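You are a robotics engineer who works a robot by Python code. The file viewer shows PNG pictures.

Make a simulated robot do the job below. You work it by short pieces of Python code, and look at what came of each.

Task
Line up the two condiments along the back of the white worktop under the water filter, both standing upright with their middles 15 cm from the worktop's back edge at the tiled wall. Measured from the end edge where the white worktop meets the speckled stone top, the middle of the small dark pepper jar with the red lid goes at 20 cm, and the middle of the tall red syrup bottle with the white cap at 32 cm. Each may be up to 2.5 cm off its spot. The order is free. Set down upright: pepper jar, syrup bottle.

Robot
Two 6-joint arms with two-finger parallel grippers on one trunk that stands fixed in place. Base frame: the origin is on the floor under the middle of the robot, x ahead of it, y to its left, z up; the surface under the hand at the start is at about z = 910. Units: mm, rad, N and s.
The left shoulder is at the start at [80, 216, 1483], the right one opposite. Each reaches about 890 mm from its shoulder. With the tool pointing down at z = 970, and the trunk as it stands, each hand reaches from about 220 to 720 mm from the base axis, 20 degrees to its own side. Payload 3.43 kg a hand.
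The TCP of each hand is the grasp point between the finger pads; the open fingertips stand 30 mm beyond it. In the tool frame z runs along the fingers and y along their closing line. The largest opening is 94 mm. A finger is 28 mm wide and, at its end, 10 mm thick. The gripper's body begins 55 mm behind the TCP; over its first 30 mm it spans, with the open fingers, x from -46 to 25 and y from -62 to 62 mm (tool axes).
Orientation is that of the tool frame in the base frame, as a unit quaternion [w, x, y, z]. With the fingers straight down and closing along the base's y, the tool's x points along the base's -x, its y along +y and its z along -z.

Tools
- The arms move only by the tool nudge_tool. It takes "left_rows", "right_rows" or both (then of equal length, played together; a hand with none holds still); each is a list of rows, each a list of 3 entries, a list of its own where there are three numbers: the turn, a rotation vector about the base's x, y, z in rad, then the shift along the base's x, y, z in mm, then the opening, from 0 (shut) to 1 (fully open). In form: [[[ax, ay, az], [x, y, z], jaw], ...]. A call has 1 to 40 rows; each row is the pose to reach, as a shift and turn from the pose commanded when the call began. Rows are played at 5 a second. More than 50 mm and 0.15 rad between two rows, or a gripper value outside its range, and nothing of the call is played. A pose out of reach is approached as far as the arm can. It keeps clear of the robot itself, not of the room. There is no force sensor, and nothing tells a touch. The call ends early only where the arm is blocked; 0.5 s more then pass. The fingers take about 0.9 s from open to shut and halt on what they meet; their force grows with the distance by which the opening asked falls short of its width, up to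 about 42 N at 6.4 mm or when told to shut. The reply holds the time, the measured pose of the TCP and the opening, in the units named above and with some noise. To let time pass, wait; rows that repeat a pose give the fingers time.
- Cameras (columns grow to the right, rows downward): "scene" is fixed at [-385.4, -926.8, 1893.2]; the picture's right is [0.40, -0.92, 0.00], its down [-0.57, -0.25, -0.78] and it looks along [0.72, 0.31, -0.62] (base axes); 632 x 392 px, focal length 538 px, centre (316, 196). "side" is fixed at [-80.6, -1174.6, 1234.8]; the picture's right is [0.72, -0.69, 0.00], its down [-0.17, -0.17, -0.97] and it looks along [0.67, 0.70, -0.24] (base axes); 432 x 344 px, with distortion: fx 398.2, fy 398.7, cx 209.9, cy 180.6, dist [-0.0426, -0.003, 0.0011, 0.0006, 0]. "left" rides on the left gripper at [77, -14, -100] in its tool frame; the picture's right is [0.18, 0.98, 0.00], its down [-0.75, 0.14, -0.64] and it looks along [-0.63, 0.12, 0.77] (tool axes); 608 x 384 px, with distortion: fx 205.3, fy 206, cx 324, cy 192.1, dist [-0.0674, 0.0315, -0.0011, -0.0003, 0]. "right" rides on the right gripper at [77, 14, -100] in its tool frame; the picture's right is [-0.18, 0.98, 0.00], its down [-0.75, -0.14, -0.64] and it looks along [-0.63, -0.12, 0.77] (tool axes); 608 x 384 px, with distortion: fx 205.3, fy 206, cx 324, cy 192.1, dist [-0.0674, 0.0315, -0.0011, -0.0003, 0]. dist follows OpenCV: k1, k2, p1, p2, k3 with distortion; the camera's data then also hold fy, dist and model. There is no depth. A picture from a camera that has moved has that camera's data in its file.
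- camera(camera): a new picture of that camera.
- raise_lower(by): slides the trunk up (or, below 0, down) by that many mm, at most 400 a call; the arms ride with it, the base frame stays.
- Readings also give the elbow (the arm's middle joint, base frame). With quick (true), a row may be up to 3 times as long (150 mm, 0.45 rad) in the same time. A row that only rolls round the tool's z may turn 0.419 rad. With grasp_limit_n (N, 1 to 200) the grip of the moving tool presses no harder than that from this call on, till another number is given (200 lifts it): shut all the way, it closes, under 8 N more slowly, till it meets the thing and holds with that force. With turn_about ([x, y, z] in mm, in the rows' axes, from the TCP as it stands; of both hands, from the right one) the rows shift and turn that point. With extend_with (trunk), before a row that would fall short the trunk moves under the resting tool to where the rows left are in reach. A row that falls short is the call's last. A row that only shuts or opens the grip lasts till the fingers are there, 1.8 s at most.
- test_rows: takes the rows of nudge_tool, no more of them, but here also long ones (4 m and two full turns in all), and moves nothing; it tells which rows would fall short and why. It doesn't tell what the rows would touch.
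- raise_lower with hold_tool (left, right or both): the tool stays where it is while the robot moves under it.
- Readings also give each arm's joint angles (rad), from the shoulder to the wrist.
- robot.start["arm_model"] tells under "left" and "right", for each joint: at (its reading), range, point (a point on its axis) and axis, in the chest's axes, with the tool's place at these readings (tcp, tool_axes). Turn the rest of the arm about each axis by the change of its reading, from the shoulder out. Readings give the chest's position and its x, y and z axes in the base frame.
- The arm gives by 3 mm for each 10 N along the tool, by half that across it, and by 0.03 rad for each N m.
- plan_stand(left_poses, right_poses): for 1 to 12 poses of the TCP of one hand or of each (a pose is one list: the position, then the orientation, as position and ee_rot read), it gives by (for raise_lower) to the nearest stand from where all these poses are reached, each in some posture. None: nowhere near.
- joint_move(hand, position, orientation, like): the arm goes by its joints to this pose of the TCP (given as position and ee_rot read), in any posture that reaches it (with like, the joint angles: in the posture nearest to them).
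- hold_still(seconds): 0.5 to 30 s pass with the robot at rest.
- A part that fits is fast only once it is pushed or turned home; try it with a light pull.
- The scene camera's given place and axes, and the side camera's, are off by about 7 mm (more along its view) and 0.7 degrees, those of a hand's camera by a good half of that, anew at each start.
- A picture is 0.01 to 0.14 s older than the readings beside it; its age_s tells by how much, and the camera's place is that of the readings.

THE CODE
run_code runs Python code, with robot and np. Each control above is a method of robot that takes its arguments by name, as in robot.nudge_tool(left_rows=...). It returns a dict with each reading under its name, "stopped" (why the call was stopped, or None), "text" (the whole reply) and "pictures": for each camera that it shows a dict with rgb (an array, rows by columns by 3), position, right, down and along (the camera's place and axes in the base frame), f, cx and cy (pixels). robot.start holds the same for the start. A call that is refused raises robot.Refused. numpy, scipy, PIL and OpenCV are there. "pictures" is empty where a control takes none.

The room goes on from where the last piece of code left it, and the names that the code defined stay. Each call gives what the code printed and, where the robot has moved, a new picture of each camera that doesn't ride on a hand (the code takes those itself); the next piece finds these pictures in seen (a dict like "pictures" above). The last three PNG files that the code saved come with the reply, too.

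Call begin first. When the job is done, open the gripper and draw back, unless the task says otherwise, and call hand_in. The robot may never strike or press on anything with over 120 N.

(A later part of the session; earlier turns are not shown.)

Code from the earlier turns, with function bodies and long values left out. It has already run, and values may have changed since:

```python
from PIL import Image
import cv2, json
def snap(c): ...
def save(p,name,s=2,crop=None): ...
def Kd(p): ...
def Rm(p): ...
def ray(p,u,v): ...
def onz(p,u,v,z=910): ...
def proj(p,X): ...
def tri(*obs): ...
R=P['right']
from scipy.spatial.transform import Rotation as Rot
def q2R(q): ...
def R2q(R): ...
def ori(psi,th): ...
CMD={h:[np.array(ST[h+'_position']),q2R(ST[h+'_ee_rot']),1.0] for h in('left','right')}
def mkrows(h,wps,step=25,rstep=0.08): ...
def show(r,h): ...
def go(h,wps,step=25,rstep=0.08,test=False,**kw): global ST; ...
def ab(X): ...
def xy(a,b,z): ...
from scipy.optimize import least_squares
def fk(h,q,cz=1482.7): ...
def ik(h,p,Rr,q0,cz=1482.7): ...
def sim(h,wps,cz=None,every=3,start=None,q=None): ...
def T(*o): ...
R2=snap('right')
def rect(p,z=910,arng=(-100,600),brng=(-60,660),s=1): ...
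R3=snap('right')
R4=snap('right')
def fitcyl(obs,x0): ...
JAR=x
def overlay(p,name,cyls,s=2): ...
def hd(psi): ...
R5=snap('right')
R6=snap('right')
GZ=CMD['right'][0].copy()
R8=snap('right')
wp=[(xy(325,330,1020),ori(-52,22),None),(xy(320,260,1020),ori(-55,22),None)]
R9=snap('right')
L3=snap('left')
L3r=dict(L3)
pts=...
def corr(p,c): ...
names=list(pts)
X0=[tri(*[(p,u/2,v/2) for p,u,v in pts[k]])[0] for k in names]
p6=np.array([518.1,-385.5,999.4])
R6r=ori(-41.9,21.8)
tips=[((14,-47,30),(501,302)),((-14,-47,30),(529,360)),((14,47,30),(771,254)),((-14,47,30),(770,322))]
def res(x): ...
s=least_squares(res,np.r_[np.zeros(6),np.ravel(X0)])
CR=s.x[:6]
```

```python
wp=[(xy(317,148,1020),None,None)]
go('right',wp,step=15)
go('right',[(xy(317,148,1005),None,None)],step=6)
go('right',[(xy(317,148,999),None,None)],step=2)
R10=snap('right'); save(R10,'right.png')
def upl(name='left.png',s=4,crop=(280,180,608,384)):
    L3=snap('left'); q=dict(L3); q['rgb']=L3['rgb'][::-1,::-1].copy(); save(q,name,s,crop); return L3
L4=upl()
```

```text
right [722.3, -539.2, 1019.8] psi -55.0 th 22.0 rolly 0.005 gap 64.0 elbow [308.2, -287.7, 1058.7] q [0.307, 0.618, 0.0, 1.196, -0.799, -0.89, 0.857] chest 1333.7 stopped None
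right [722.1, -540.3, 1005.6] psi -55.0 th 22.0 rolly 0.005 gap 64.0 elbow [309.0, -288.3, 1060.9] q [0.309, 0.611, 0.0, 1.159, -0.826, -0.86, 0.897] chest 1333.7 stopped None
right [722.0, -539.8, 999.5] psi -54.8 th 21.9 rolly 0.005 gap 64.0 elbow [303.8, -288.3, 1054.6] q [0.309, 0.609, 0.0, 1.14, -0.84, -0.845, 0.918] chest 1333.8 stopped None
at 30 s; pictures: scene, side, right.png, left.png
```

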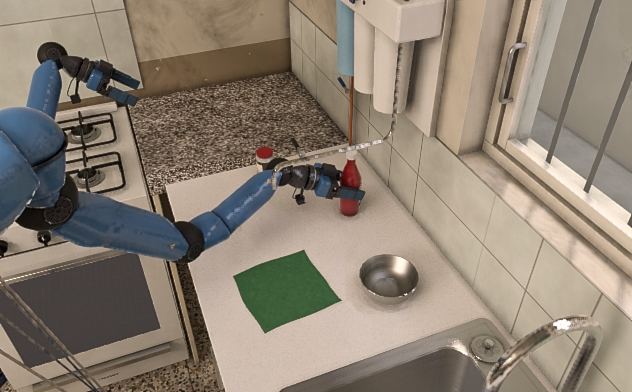

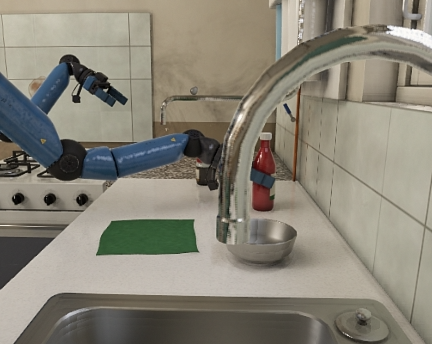

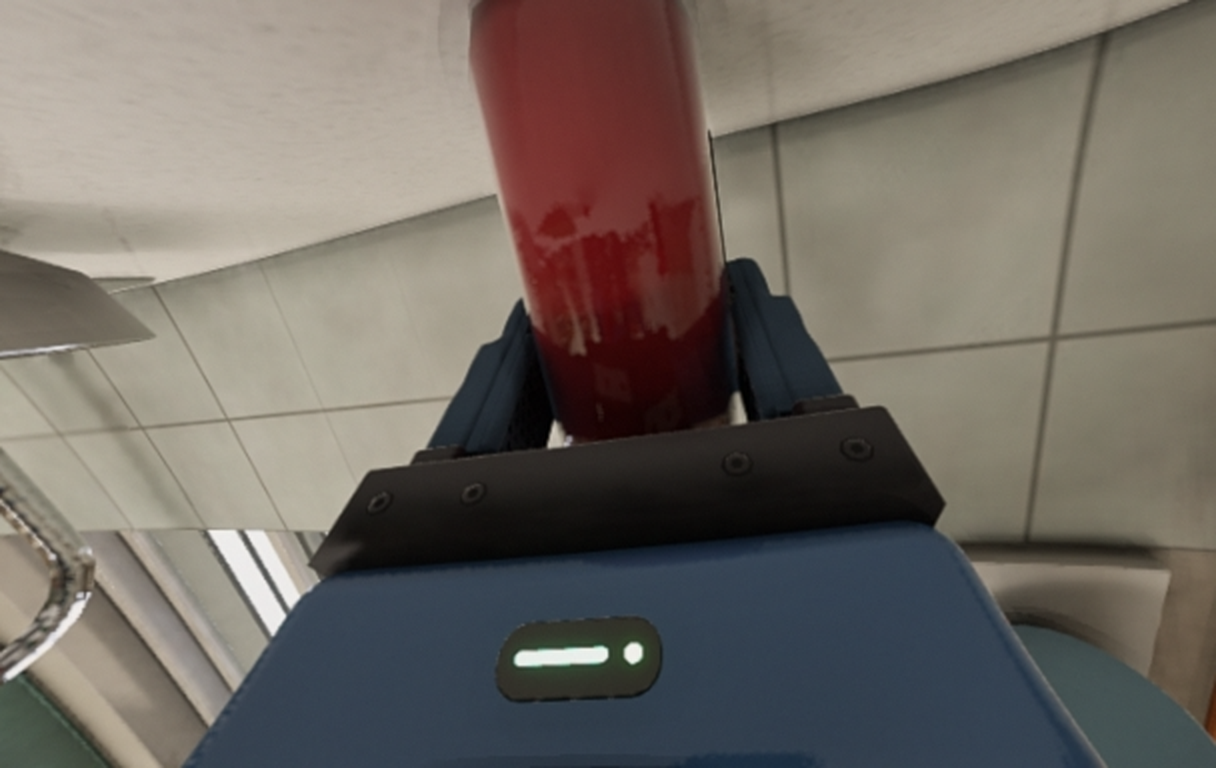

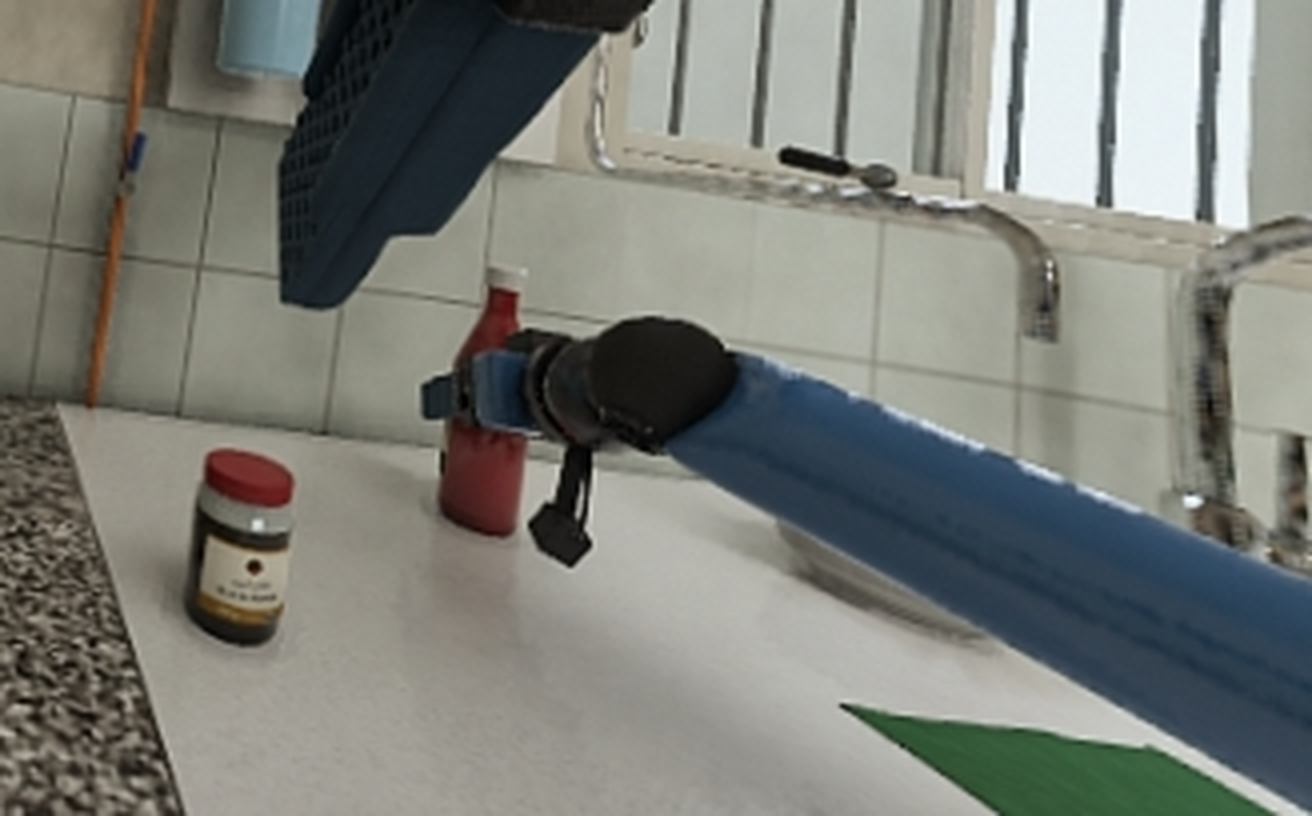

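```python
go('right',[(None,None,.64),(None,None,.68),(None,None,.72),(None,None,.78),(None,None,.88),(None,None,1.),(None,None,1.)])
R11=snap('right'); save(R11,'right.png')
```

```text
right [720.9, -539.3, 1000.0] psi -54.7 th 21.8 rolly 0.002 gap 93.9 elbow [306.1, -288.0, 1057.3] q [0.307, 0.609, 0.0, 1.138, -0.846, -0.845, 0.922] chest 1333.7 stopped None
at 32 s; pictures: scene, side, right.png
```

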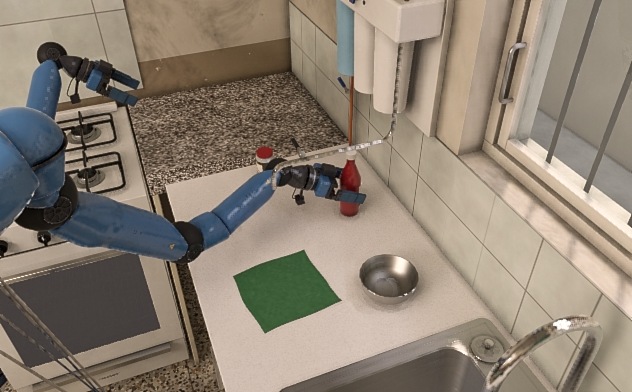

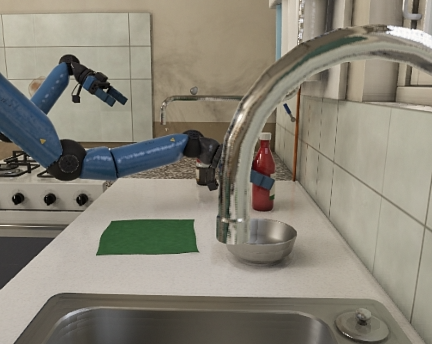

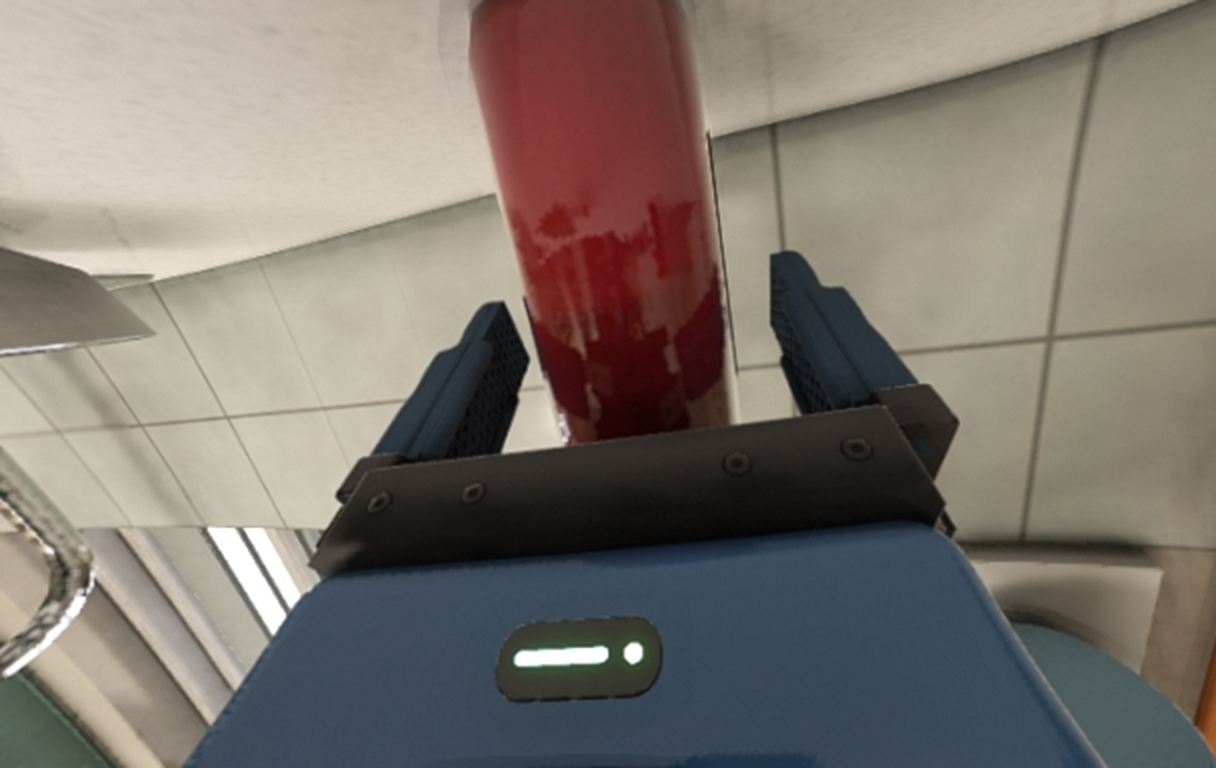

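```python
go('right',[(CMD['right'][0]-90*hd(-55)+[0,0,10],None,None)],step=15)
R12=snap('right'); save(R12,'right.png')
wpA=[(xy(240,330,1050),ori(-40,30),None),(xy(125,410,1060),ori(-18,42),None)]
q=sim('right',wpA)
J=xy(60,305,955); Rj=ori(-18,42); zj=Rj.apply([0,0,1])
cz=1273
st=[xy(125,410,1060),Rj,1.]
q,_=ik('right',st[0],Rj,q,cz)
print('--')
sim('right',[(J-80*zj,None,None),(J,None,None),(J+[0,0,25],None,None),(xy(197,145,980),ori(-42,42),None),(xy(197,145,955),None,None)],cz=cz,start=st,q=q,every=2)
print('left')
wl=[([730,110,1240],ori(-55,35),None)]
sim('left',wl)
```

```text
right [670.6, -465.9, 1009.3] psi -54.7 th 21.9 rolly 0.003 gap 93.9 elbow [253.4, -247.0, 1014.5] q [0.197, 0.407, 0.0, 1.501, -0.838, -1.031, 0.859] chest 1333.7 stopped None
0 tcp [ 289.  255. 1017.] wrist [ 266.  442. 1099.] elb [ 444.  693. 1012.] q 0.17 0.38 0.00 1.58 -0.78 -1.08 0.78 
3 tcp [ 252.  311. 1042.] wrist [ 258.  492. 1139.] elb [ 444.  714. 1003.] q 0.09 0.33 0.00 1.79 -0.61 -1.22 0.59 
6 tcp [ 202.  357. 1053.] wrist [ 237.  523. 1168.] elb [ 431.  719. 1006.] q 0.01 0.35 0.00 1.87 -0.48 -1.35 0.45 
9 tcp [ 144.  397. 1058.] wrist [ 206.  541. 1190.] elb [ 408.  716. 1015.] q -0.07 0.40 0.00 1.86 -0.35 -1.45 0.34 
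10 tcp [ 125.  410. 1060.] wrist [ 194.  546. 1197.] elb [ 400.  715. 1020.] q -0.10 0.43 0.00 1.85 -0.30 -1.49 0.31 
--
0 tcp [ 115.  397. 1047.] wrist [ 185.  533. 1184.] elb [374. 691. 982.] q -0.09 0.54 0.00 1.83 -0.30 -1.58 0.28 
2 tcp [  96.  371. 1021.] wrist [ 166.  507. 1159.] elb [370. 683. 988.] q -0.07 0.57 0.00 1.68 -0.29 -1.46 0.30 
4 tcp [ 80. 345. 995.] wrist [ 149.  480. 1132.] elb [365. 673. 997.] q -0.06 0.61 0.00 1.52 -0.28 -1.33 0.32 
6 tcp [ 67. 318. 968.] wrist [ 136.  454. 1106.] elb [ 359.  661. 1008.] q -0.04 0.65 0.00 1.34 -0.28 -1.20 0.34 
8 tcp [ 60. 305. 980.] wrist [ 129.  441. 1117.] elb [ 351.  650. 1021.] q -0.03 0.71 0.00 1.29 -0.27 -1.20 0.34 
10 tcp [ 90. 269. 980.] wrist [ 147.  411. 1117.] elb [ 357.  635. 1028.] q 0.03 0.73 0.00 1.24 -0.30 -1.18 0.37 
12 tcp [121. 234. 980.] wrist [ 164.  380. 1117.] elb [ 363.  618. 1039.] q 0.09 0.77 0.00 1.16 -0.33 -1.16 0.42 
14 tcp [151. 198. 980.] wrist [ 180.  348. 1117.] elb [ 368.  599. 1053.] q 0.14 0.82 0.00 1.07 -0.37 -1.13 0.47 
16 tcp [182. 163. 980.] wrist [ 197.  314. 1117.] elb [ 373.  578. 1074.] q 0.20 0.89 0.00 0.93 -0.41 -1.08 0.54 
18 tcp [197. 145. 955.] wrist [ 205.  297. 1092.] elb [ 376.  568. 1085.] q 0.22 0.93 0.00 0.78 -0.45 -0.99 0.62 
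left
0 tcp [-132.  640. 1195.] wrist [-161.  805. 1313.] elb [  23.  958. 1100.] q 0.09 0.77 0.00 1.64 0.80 -1.73 -0.62 
3 tcp [-148.  602. 1240.] wrist [-177.  767. 1358.] elb [   3.  928. 1148.] q 0.06 0.93 0.00 1.47 0.78 -1.70 -0.62
at 35 s; pictures: scene, side, right.png
```

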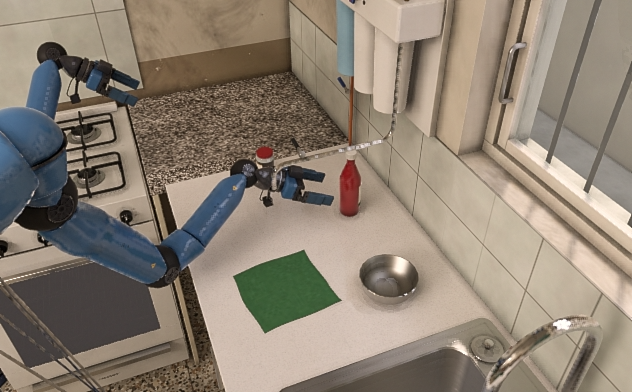

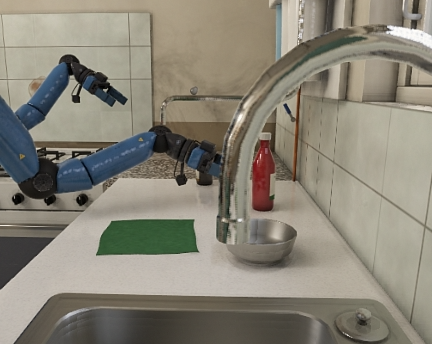

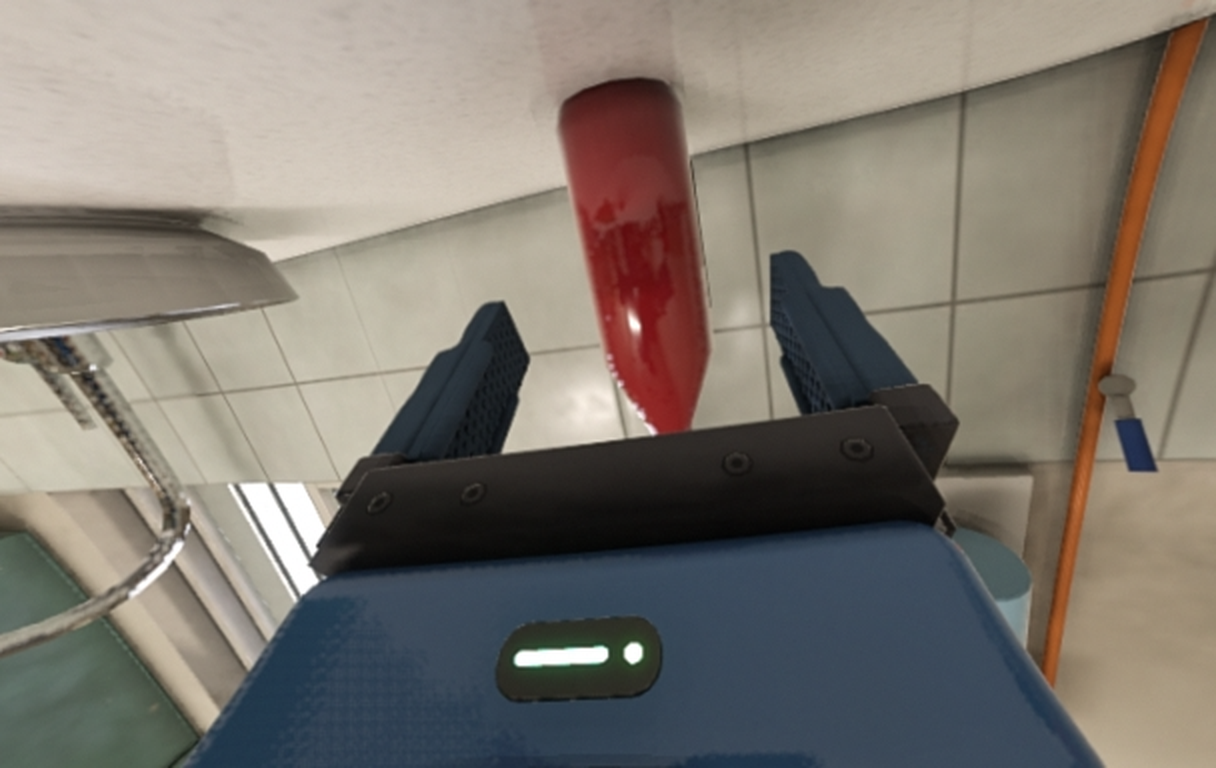

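```python
go('left',wl)
go('right',wpA,step=20,rstep=.06)
r=robot.raise_lower(by=-60,hold_tool='right'); ST=r
for h in('left','right'): CMD[h]=[np.array(r[h+'_position']),q2R(r[h+'_ee_rot']),1.0]; show(r,h)
R13=snap('right'); overlay(corr(R13,CR),'o.png',[(*JAR,[910,950,975]),(*JAR[:2],22,[990])])
```

```text
left [731.8, 110.1, 1240.2] psi -55.0 th 35.1 rolly 0.000 gap 93.8 elbow [391.9, 231.9, 1148.5] q [0.058, 0.937, 0.0, 1.463, 0.778, -1.705, -0.62] chest 1333.7 stopped None
right [672.3, -219.0, 1059.3] psi -17.9 th 41.9 rolly 0.003 gap 93.9 elbow [264.0, -200.1, 1019.5] q [-0.098, 0.428, 0.0, 1.848, -0.304, -1.484, 0.314] chest 1332.6 stopped None
left [731.6, 109.6, 1179.2] psi -54.9 th 35.0 rolly 0.002 gap 93.8 elbow [394.5, 230.8, 1088.1] q [0.058, 0.935, 0.0, 1.464, 0.778, -1.703, -0.618] chest 1273.8 stopped None
right [672.9, -220.0, 1059.8] psi -18.1 th 41.9 rolly 0.002 gap 93.9 elbow [291.3, -197.8, 980.4] q [-0.098, 0.529, 0.0, 1.904, -0.302, -1.634, 0.267] chest 1273.8 stopped None
at 41 s; pictures: scene, side, o.png
```

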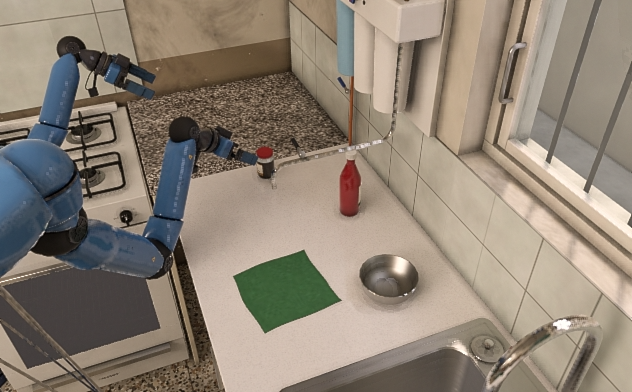

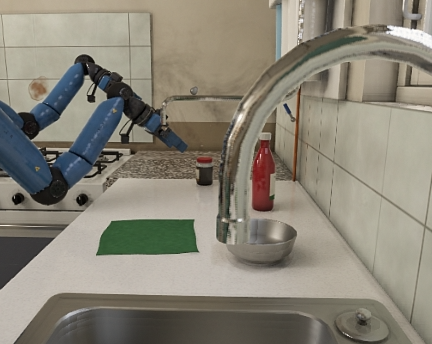

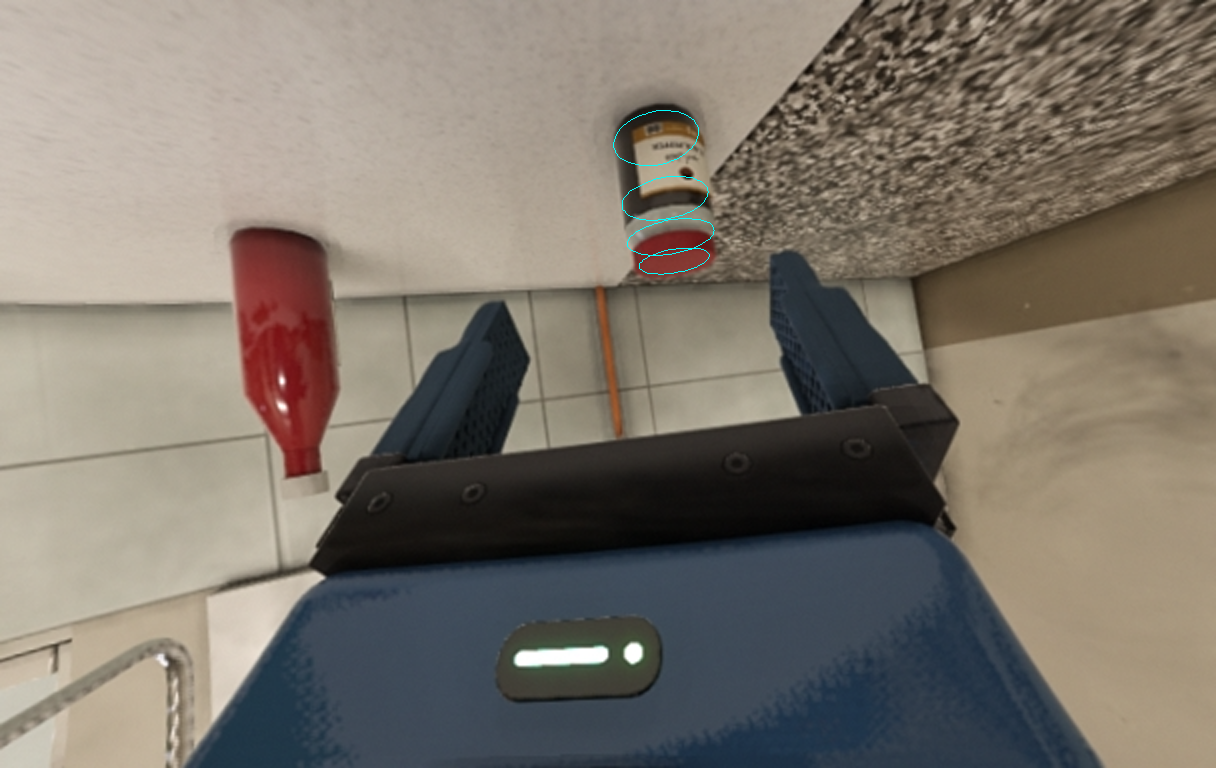

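```python
c=lambda p:corr(p,CR)
print('lid',T((c(R3),769/2,157/2),(c(R),636/2,340/2),(c(R13),674/2,258/2)))
jo=[(R3,724,60),(R3,728,120),(R3,794,50),(R3,801,100),(R4,990,65),(R4,983,130),(R4,1117,25),(R4,1100,90),(R,612,308),(R,667,305),(R13,615,150),(R13,623,210),(R13,702,135),(R13,711,195)]
x,e=fitcyl([(c(p),u,v) for p,u,v in jo],[785,-240,25]); print('jar',x,ab([*x[:2],0]),e)
print('base front',ab(onz(c(R13),655/2,104/2)),ab(onz(c(R3),762/2,28/2)))
J=xy(58,309,955)
go('right',[(J-65*zj,Rj,None)],step=15)
R14=snap('right'); overlay(c(R14),'o.png',[(*J[:2],27,[910,950,970]),(*J[:2],24,[987])])
save(snap('side'),'side.png',6,(110,100,290,220))
```

```text
lid (array([ 61.7, 312.9, 992. ]), [0.3, 0.1, 0.2])
jar [ 794.  -243.7   27. ] [ 57.1 306.4   0. ] [-2.6  1.2  0.  -0.5  0.5  1.2  0.9  0.5 -2.9  0.1  1.2  1.4 -0.3 -0.7]
base front [ 69.1 332.1 910. ] [ 60.  334.5 910. ]
right [745.3, -225.9, 998.3] psi -18.1 th 41.8 rolly 0.001 gap 93.9 elbow [314.7, -201.1, 994.2] q [-0.07, 0.597, 0.0, 1.546, -0.29, -1.349, 0.332] chest 1273.7 stopped None
at 43 s; pictures: scene, side, o.png, side.png
```

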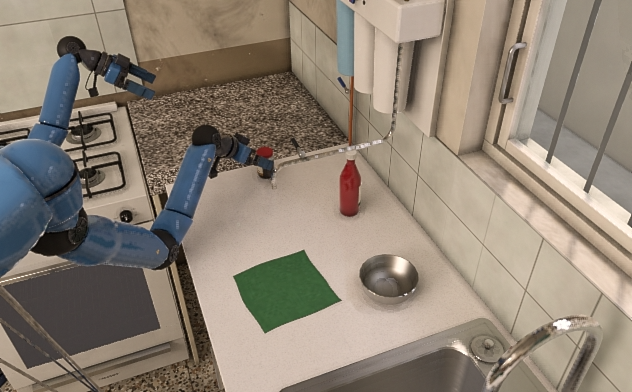

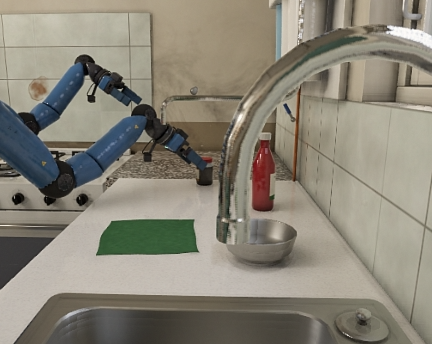

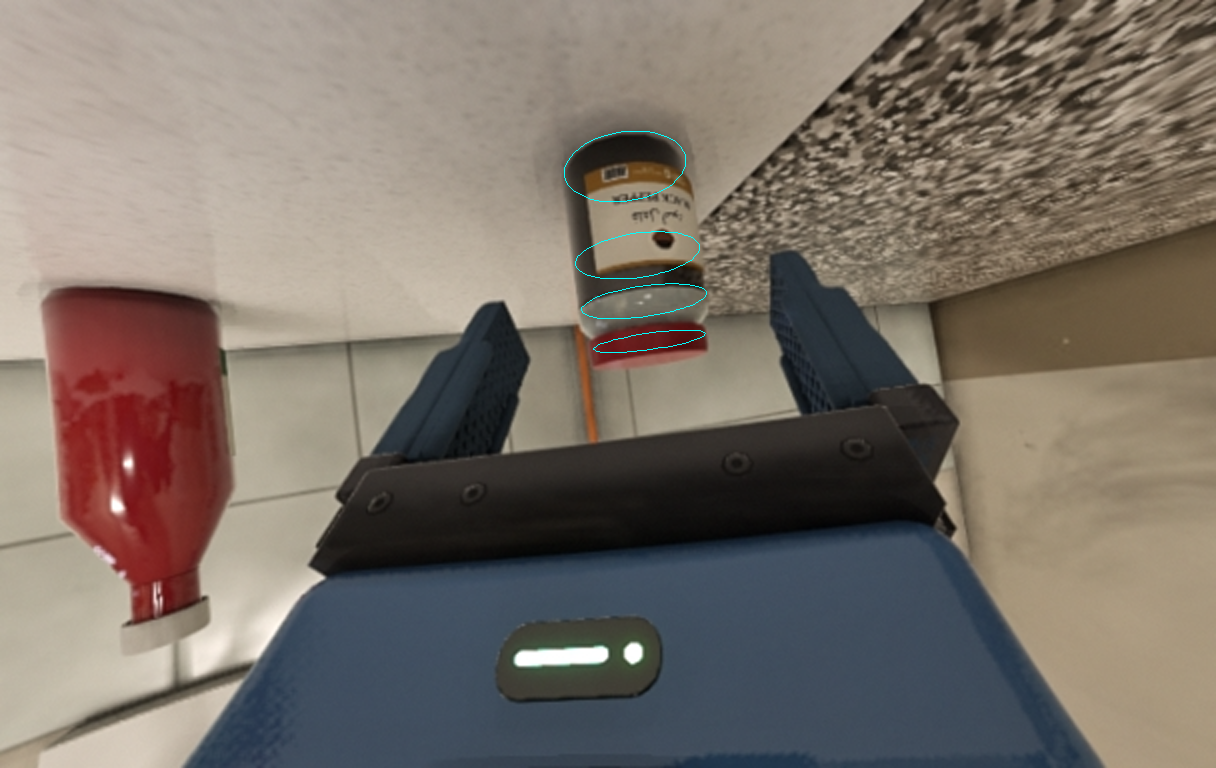

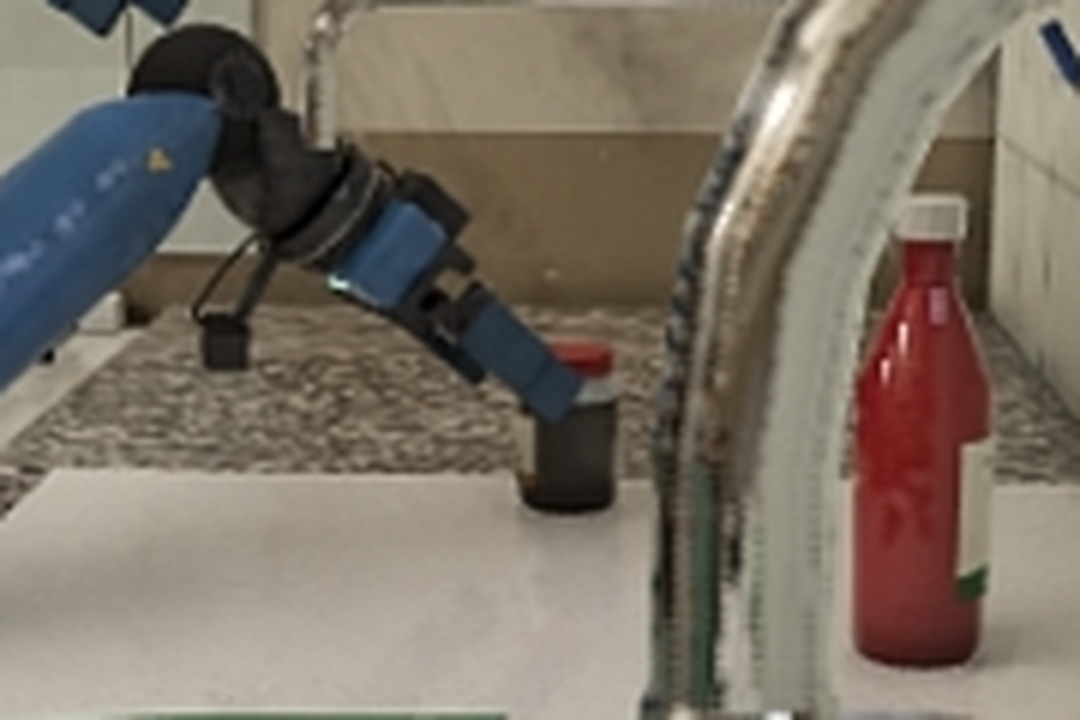

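```python
J=xy(59,311.5,957)
go('right',[(J,Rj,None)],step=10)
R15=snap('right'); overlay(c(R15),'o.png',[(*J[:2],27,[910,957]),(*J[:2],24,[993])])
save(snap('side'),'side.png',6,(110,100,290,220))
```

```text
right [790.0, -241.2, 957.9] psi -18.1 th 41.8 rolly 0.001 gap 93.9 elbow [337.2, -205.6, 1013.1] q [-0.038, 0.674, 0.0, 1.269, -0.286, -1.148, 0.365] chest 1273.7 stopped None
at 45 s; pictures: scene, side, o.png, side.png
```

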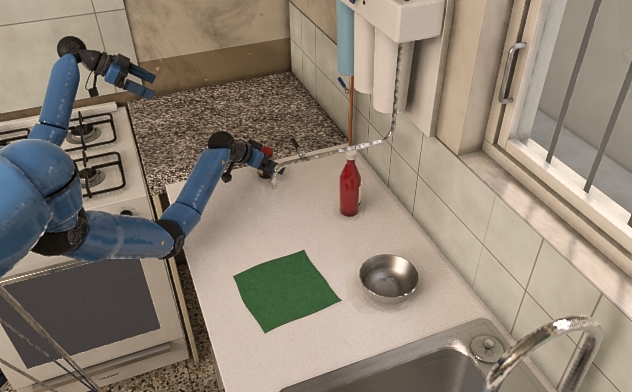

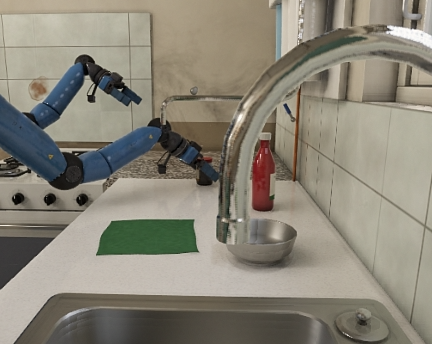

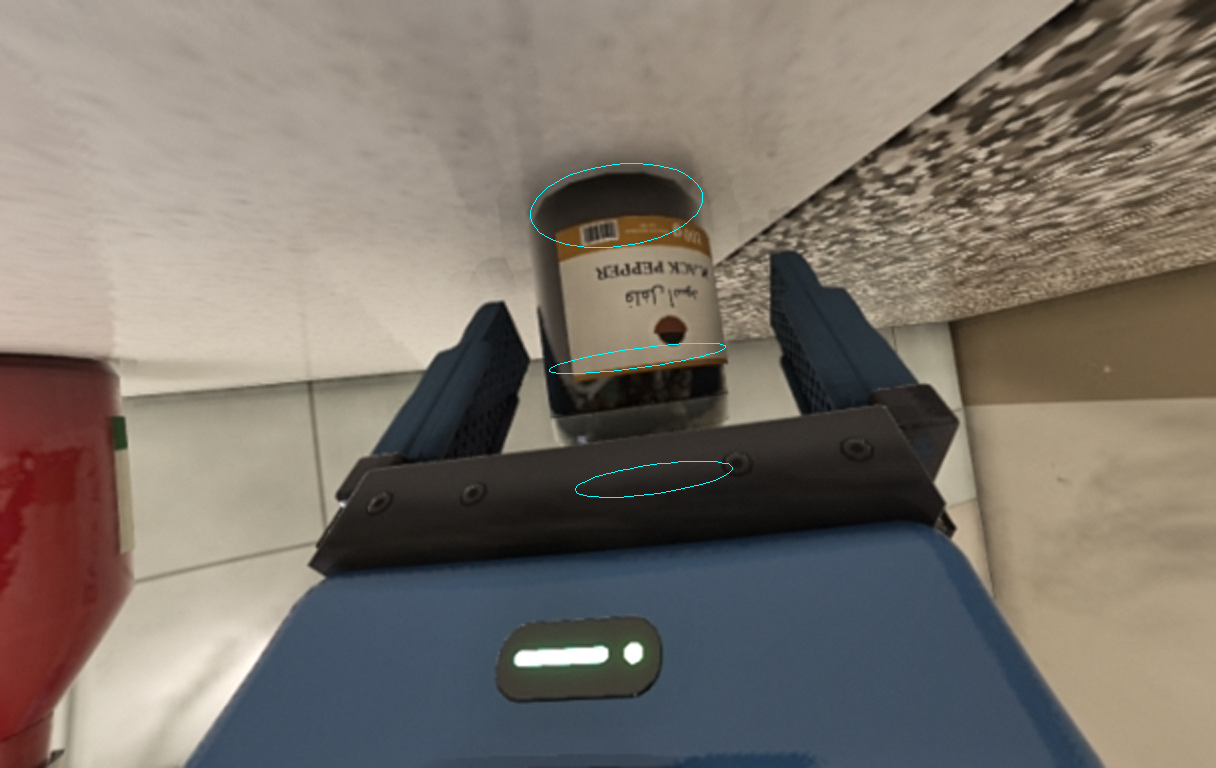

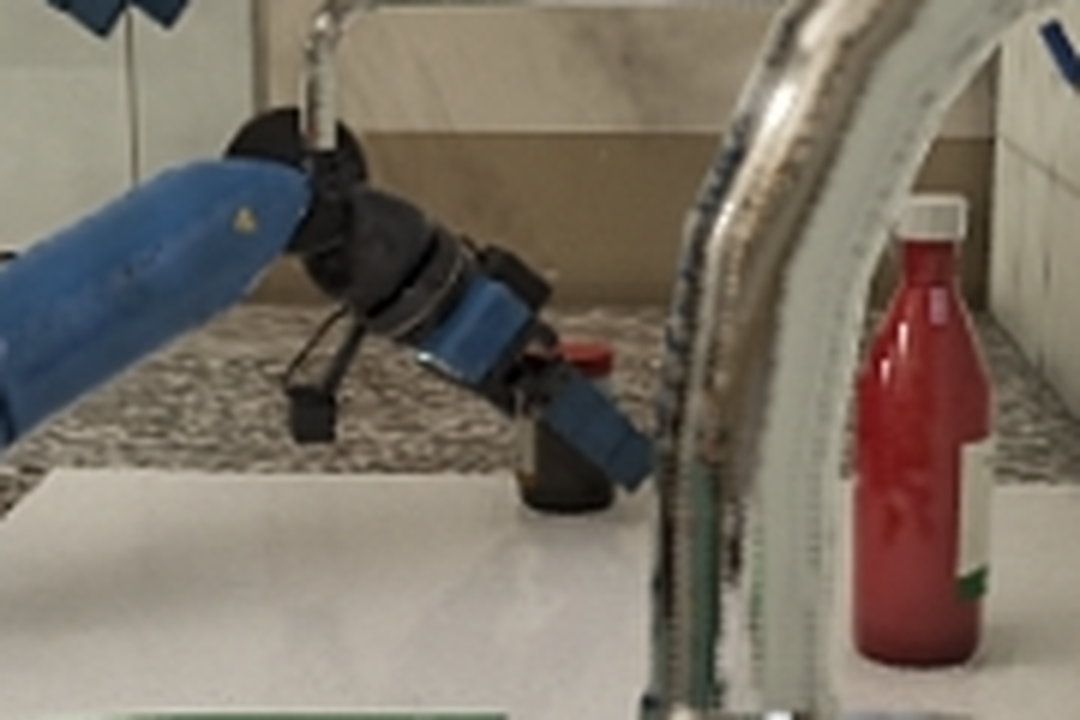

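```python
go('right',[(None,None,j) for j in(.85,.75,.68,.63,.59,.55,.51,.47)],grasp_limit_n=20)
go('right',[(None,None,0.),(None,None,0.)])
R16=snap('right'); save(R16,'a.png')
go('right',[(J+[0,0,22],None,None)],step=7)
R17=snap('right'); save(R17,'b.png')
save(snap('side'),'side.png',6,(110,100,290,220))
wp=[(xy(150,200,979),ori(-42,42),None),(xy(197,146,979),None,None)]
go('right',wp,step=15,rstep=.04,test=True)
```

```text
right [788.8, -240.5, 957.2] psi -17.7 th 41.9 rolly 0.002 gap 59.5 elbow [336.7, -205.9, 1013.2] q [-0.037, 0.672, 0.0, 1.272, -0.279, -1.15, 0.356] chest 1273.7 stopped None
right [788.8, -240.5, 957.2] psi -17.7 th 41.9 rolly 0.002 gap 59.5 elbow [336.7, -205.9, 1013.2] q [-0.037, 0.672, 0.0, 1.272, -0.279, -1.15, 0.356] chest 1273.7 stopped None
right [787.8, -240.1, 978.8] psi -17.7 th 41.9 rolly 0.004 gap 60.5 elbow [338.4, -207.6, 1017.9] q [-0.038, 0.689, 0.0, 1.309, -0.272, -1.201, 0.34] chest 1273.7 stopped None
16 every row is in reach
at 51 s; pictures: scene, side, a.png, b.png, side.png
```

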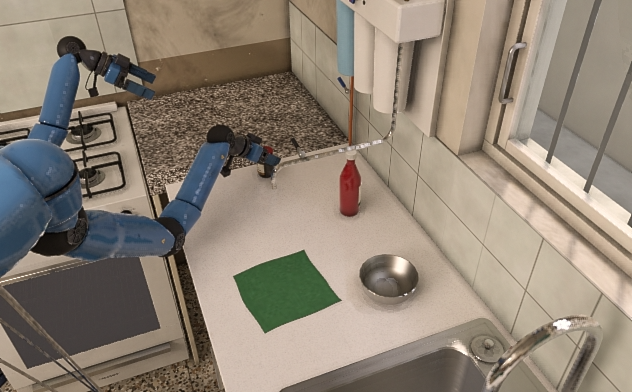

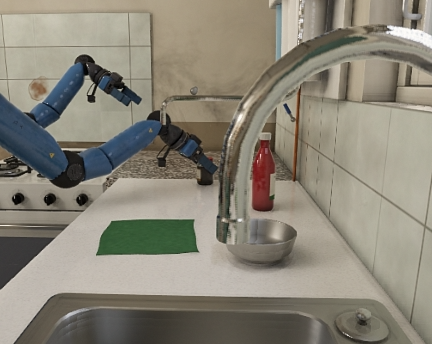

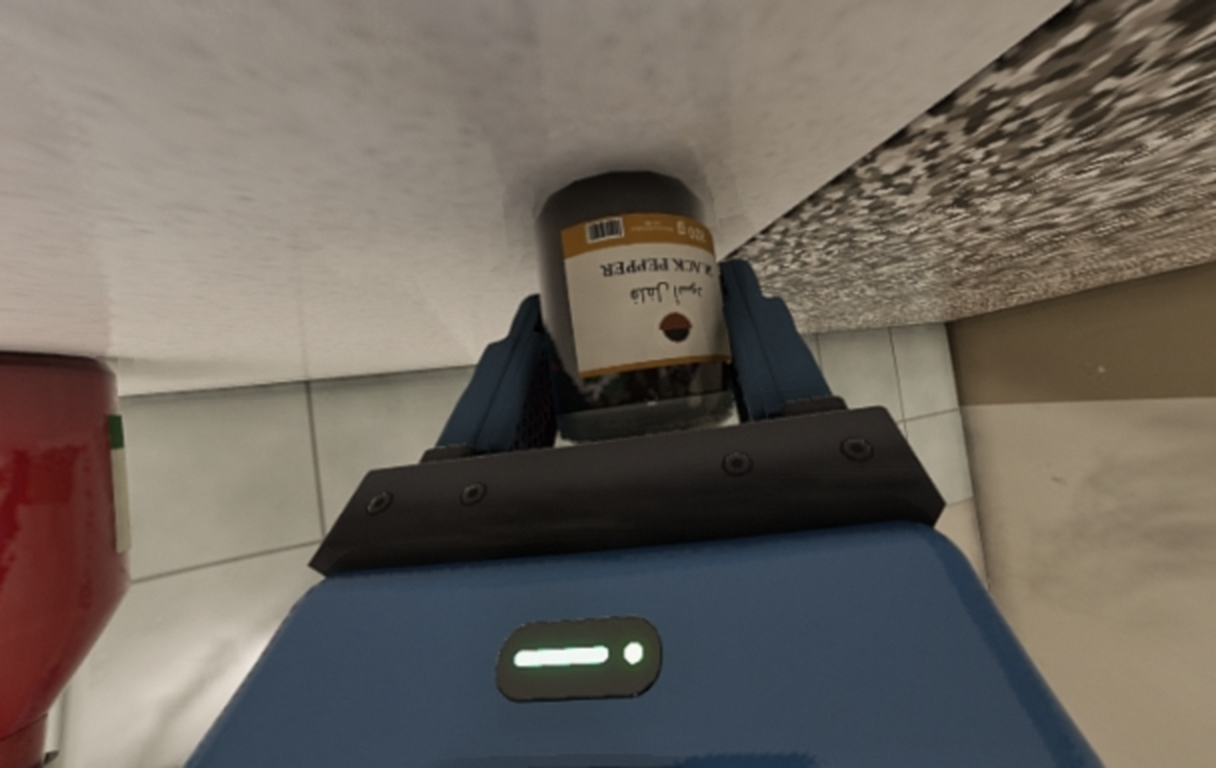

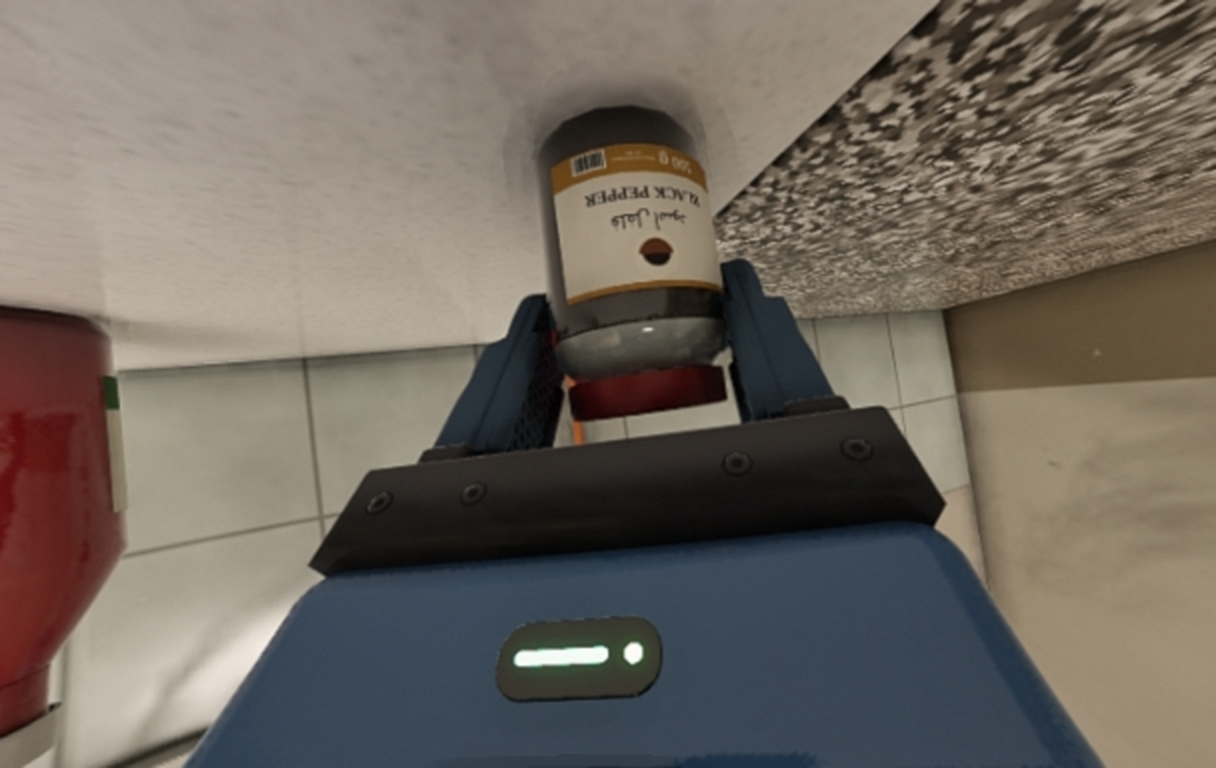

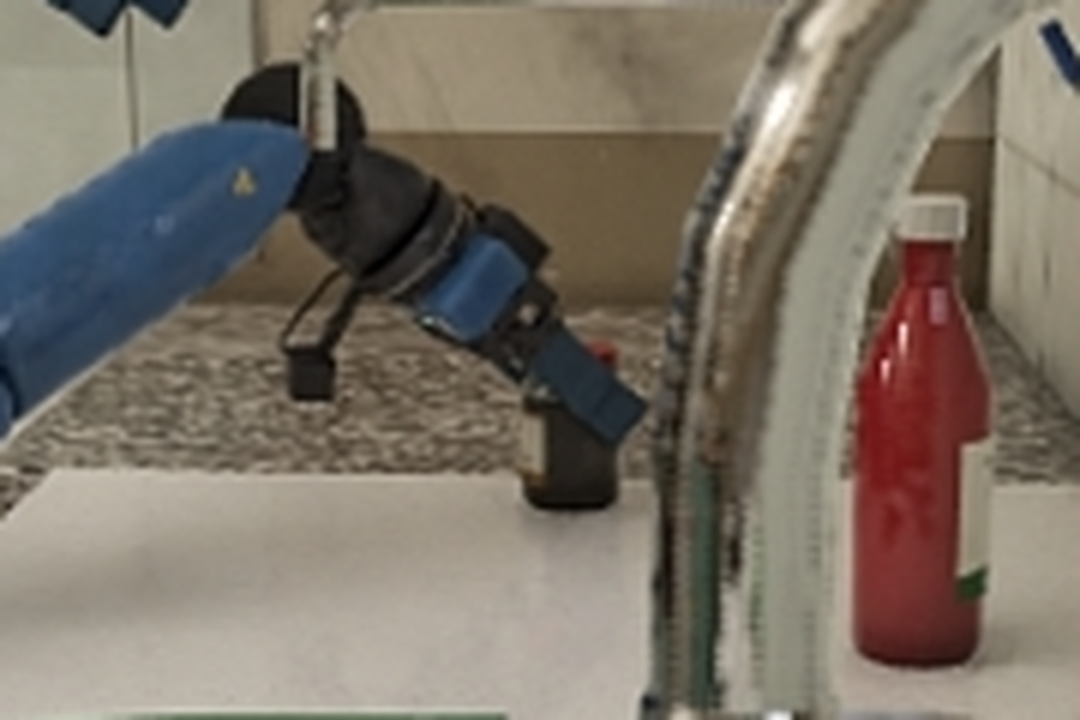

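```python
def tipov(p,r,name,crop,s=6):
    im=cv2.resize(p['rgb'],None,fx=s,fy=s,interpolation=cv2.INTER_CUBIC)
    im=(255*(im/255.)**0.6).astype(np.uint8)
    pos=np.array(r['right_position']);Rr=q2R(r['right_ee_rot']);g=r['right_finger_gap']/2
    for sy in(-1,1):
        uv=proj(c(p),[pos+Rr.apply(t) for t in[(14,sy*g,-30),(14,sy*g,30),(-14,sy*g,30),(-14,sy*g,-30)]])
        cv2.polylines(im,[((uv+.5)*s-.5).round().astype(np.int32)],False,(0,255,255),1)
    Image.fromarray(im).crop([x*s for x in crop]).save(name)
r=robot.hold_still(seconds=1); show(r,'right')
R18=snap('right'); tipov(R18,r,'a.png',(210,40,430,240))
L5=upl(crop=(230,220,450,384),s=6)
```

```text
right [787.8, -240.0, 978.8] psi -17.7 th 41.9 rolly 0.002 gap 56.1 elbow [338.4, -207.6, 1017.9] q [-0.038, 0.689, 0.0, 1.307, -0.274, -1.199, 0.342] chest 1273.7 stopped None
at 52 s; pictures: scene, side, a.png, left.png
```

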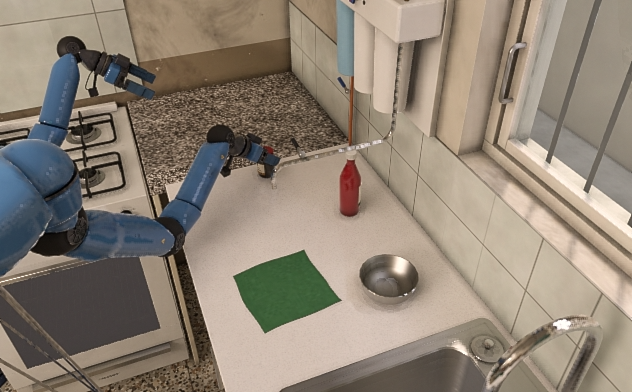

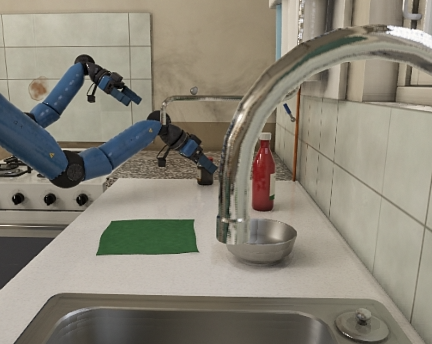

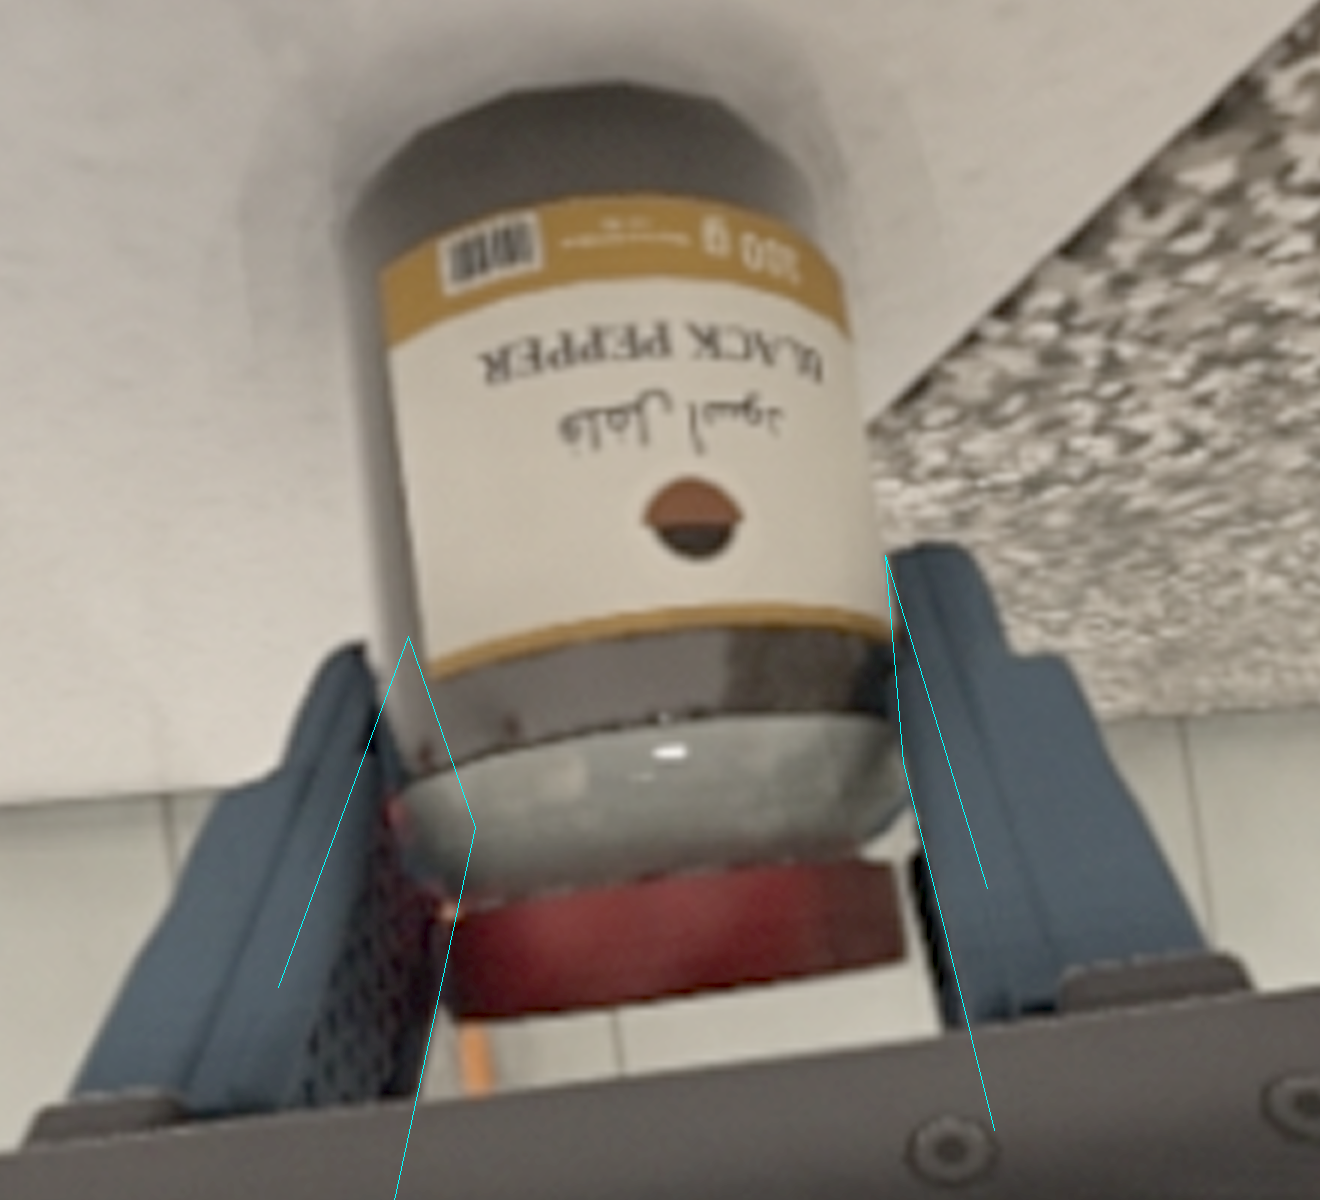

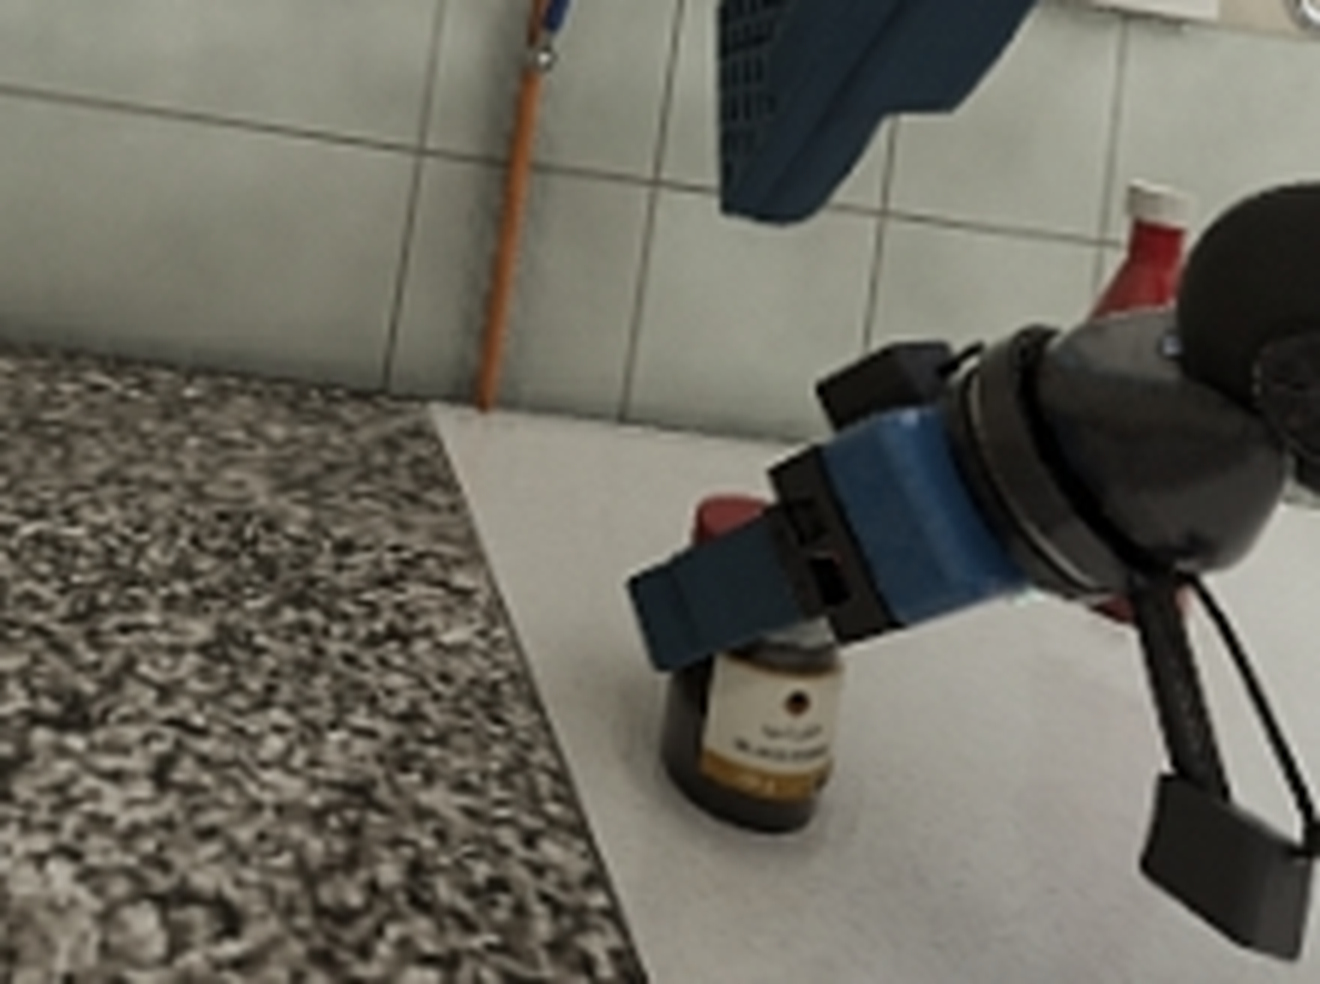

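```python
for i in range(6):
    r=robot.hold_still(seconds=0.5); print(r['clock'],r['right_finger_gap'],r['right_position'])
r=robot.camera(camera='right'); print(r['text']); R18=r['pictures']['right']; save(R18,'a.png',5,(210,40,430,240))
```

```text
52.1 56.1 [787.8, -240.0, 978.8]
52.6 56.1 [787.8, -240.0, 978.8]
53.1 56.1 [787.8, -240.0, 978.8]
53.6 56.1 [787.8, -240.0, 978.8]
54.1 56.1 [787.8, -240.0, 978.8]
54.6 56.1 [787.8, -240.0, 978.8]
taken
at 55 s; pictures: scene, side, a.png
```

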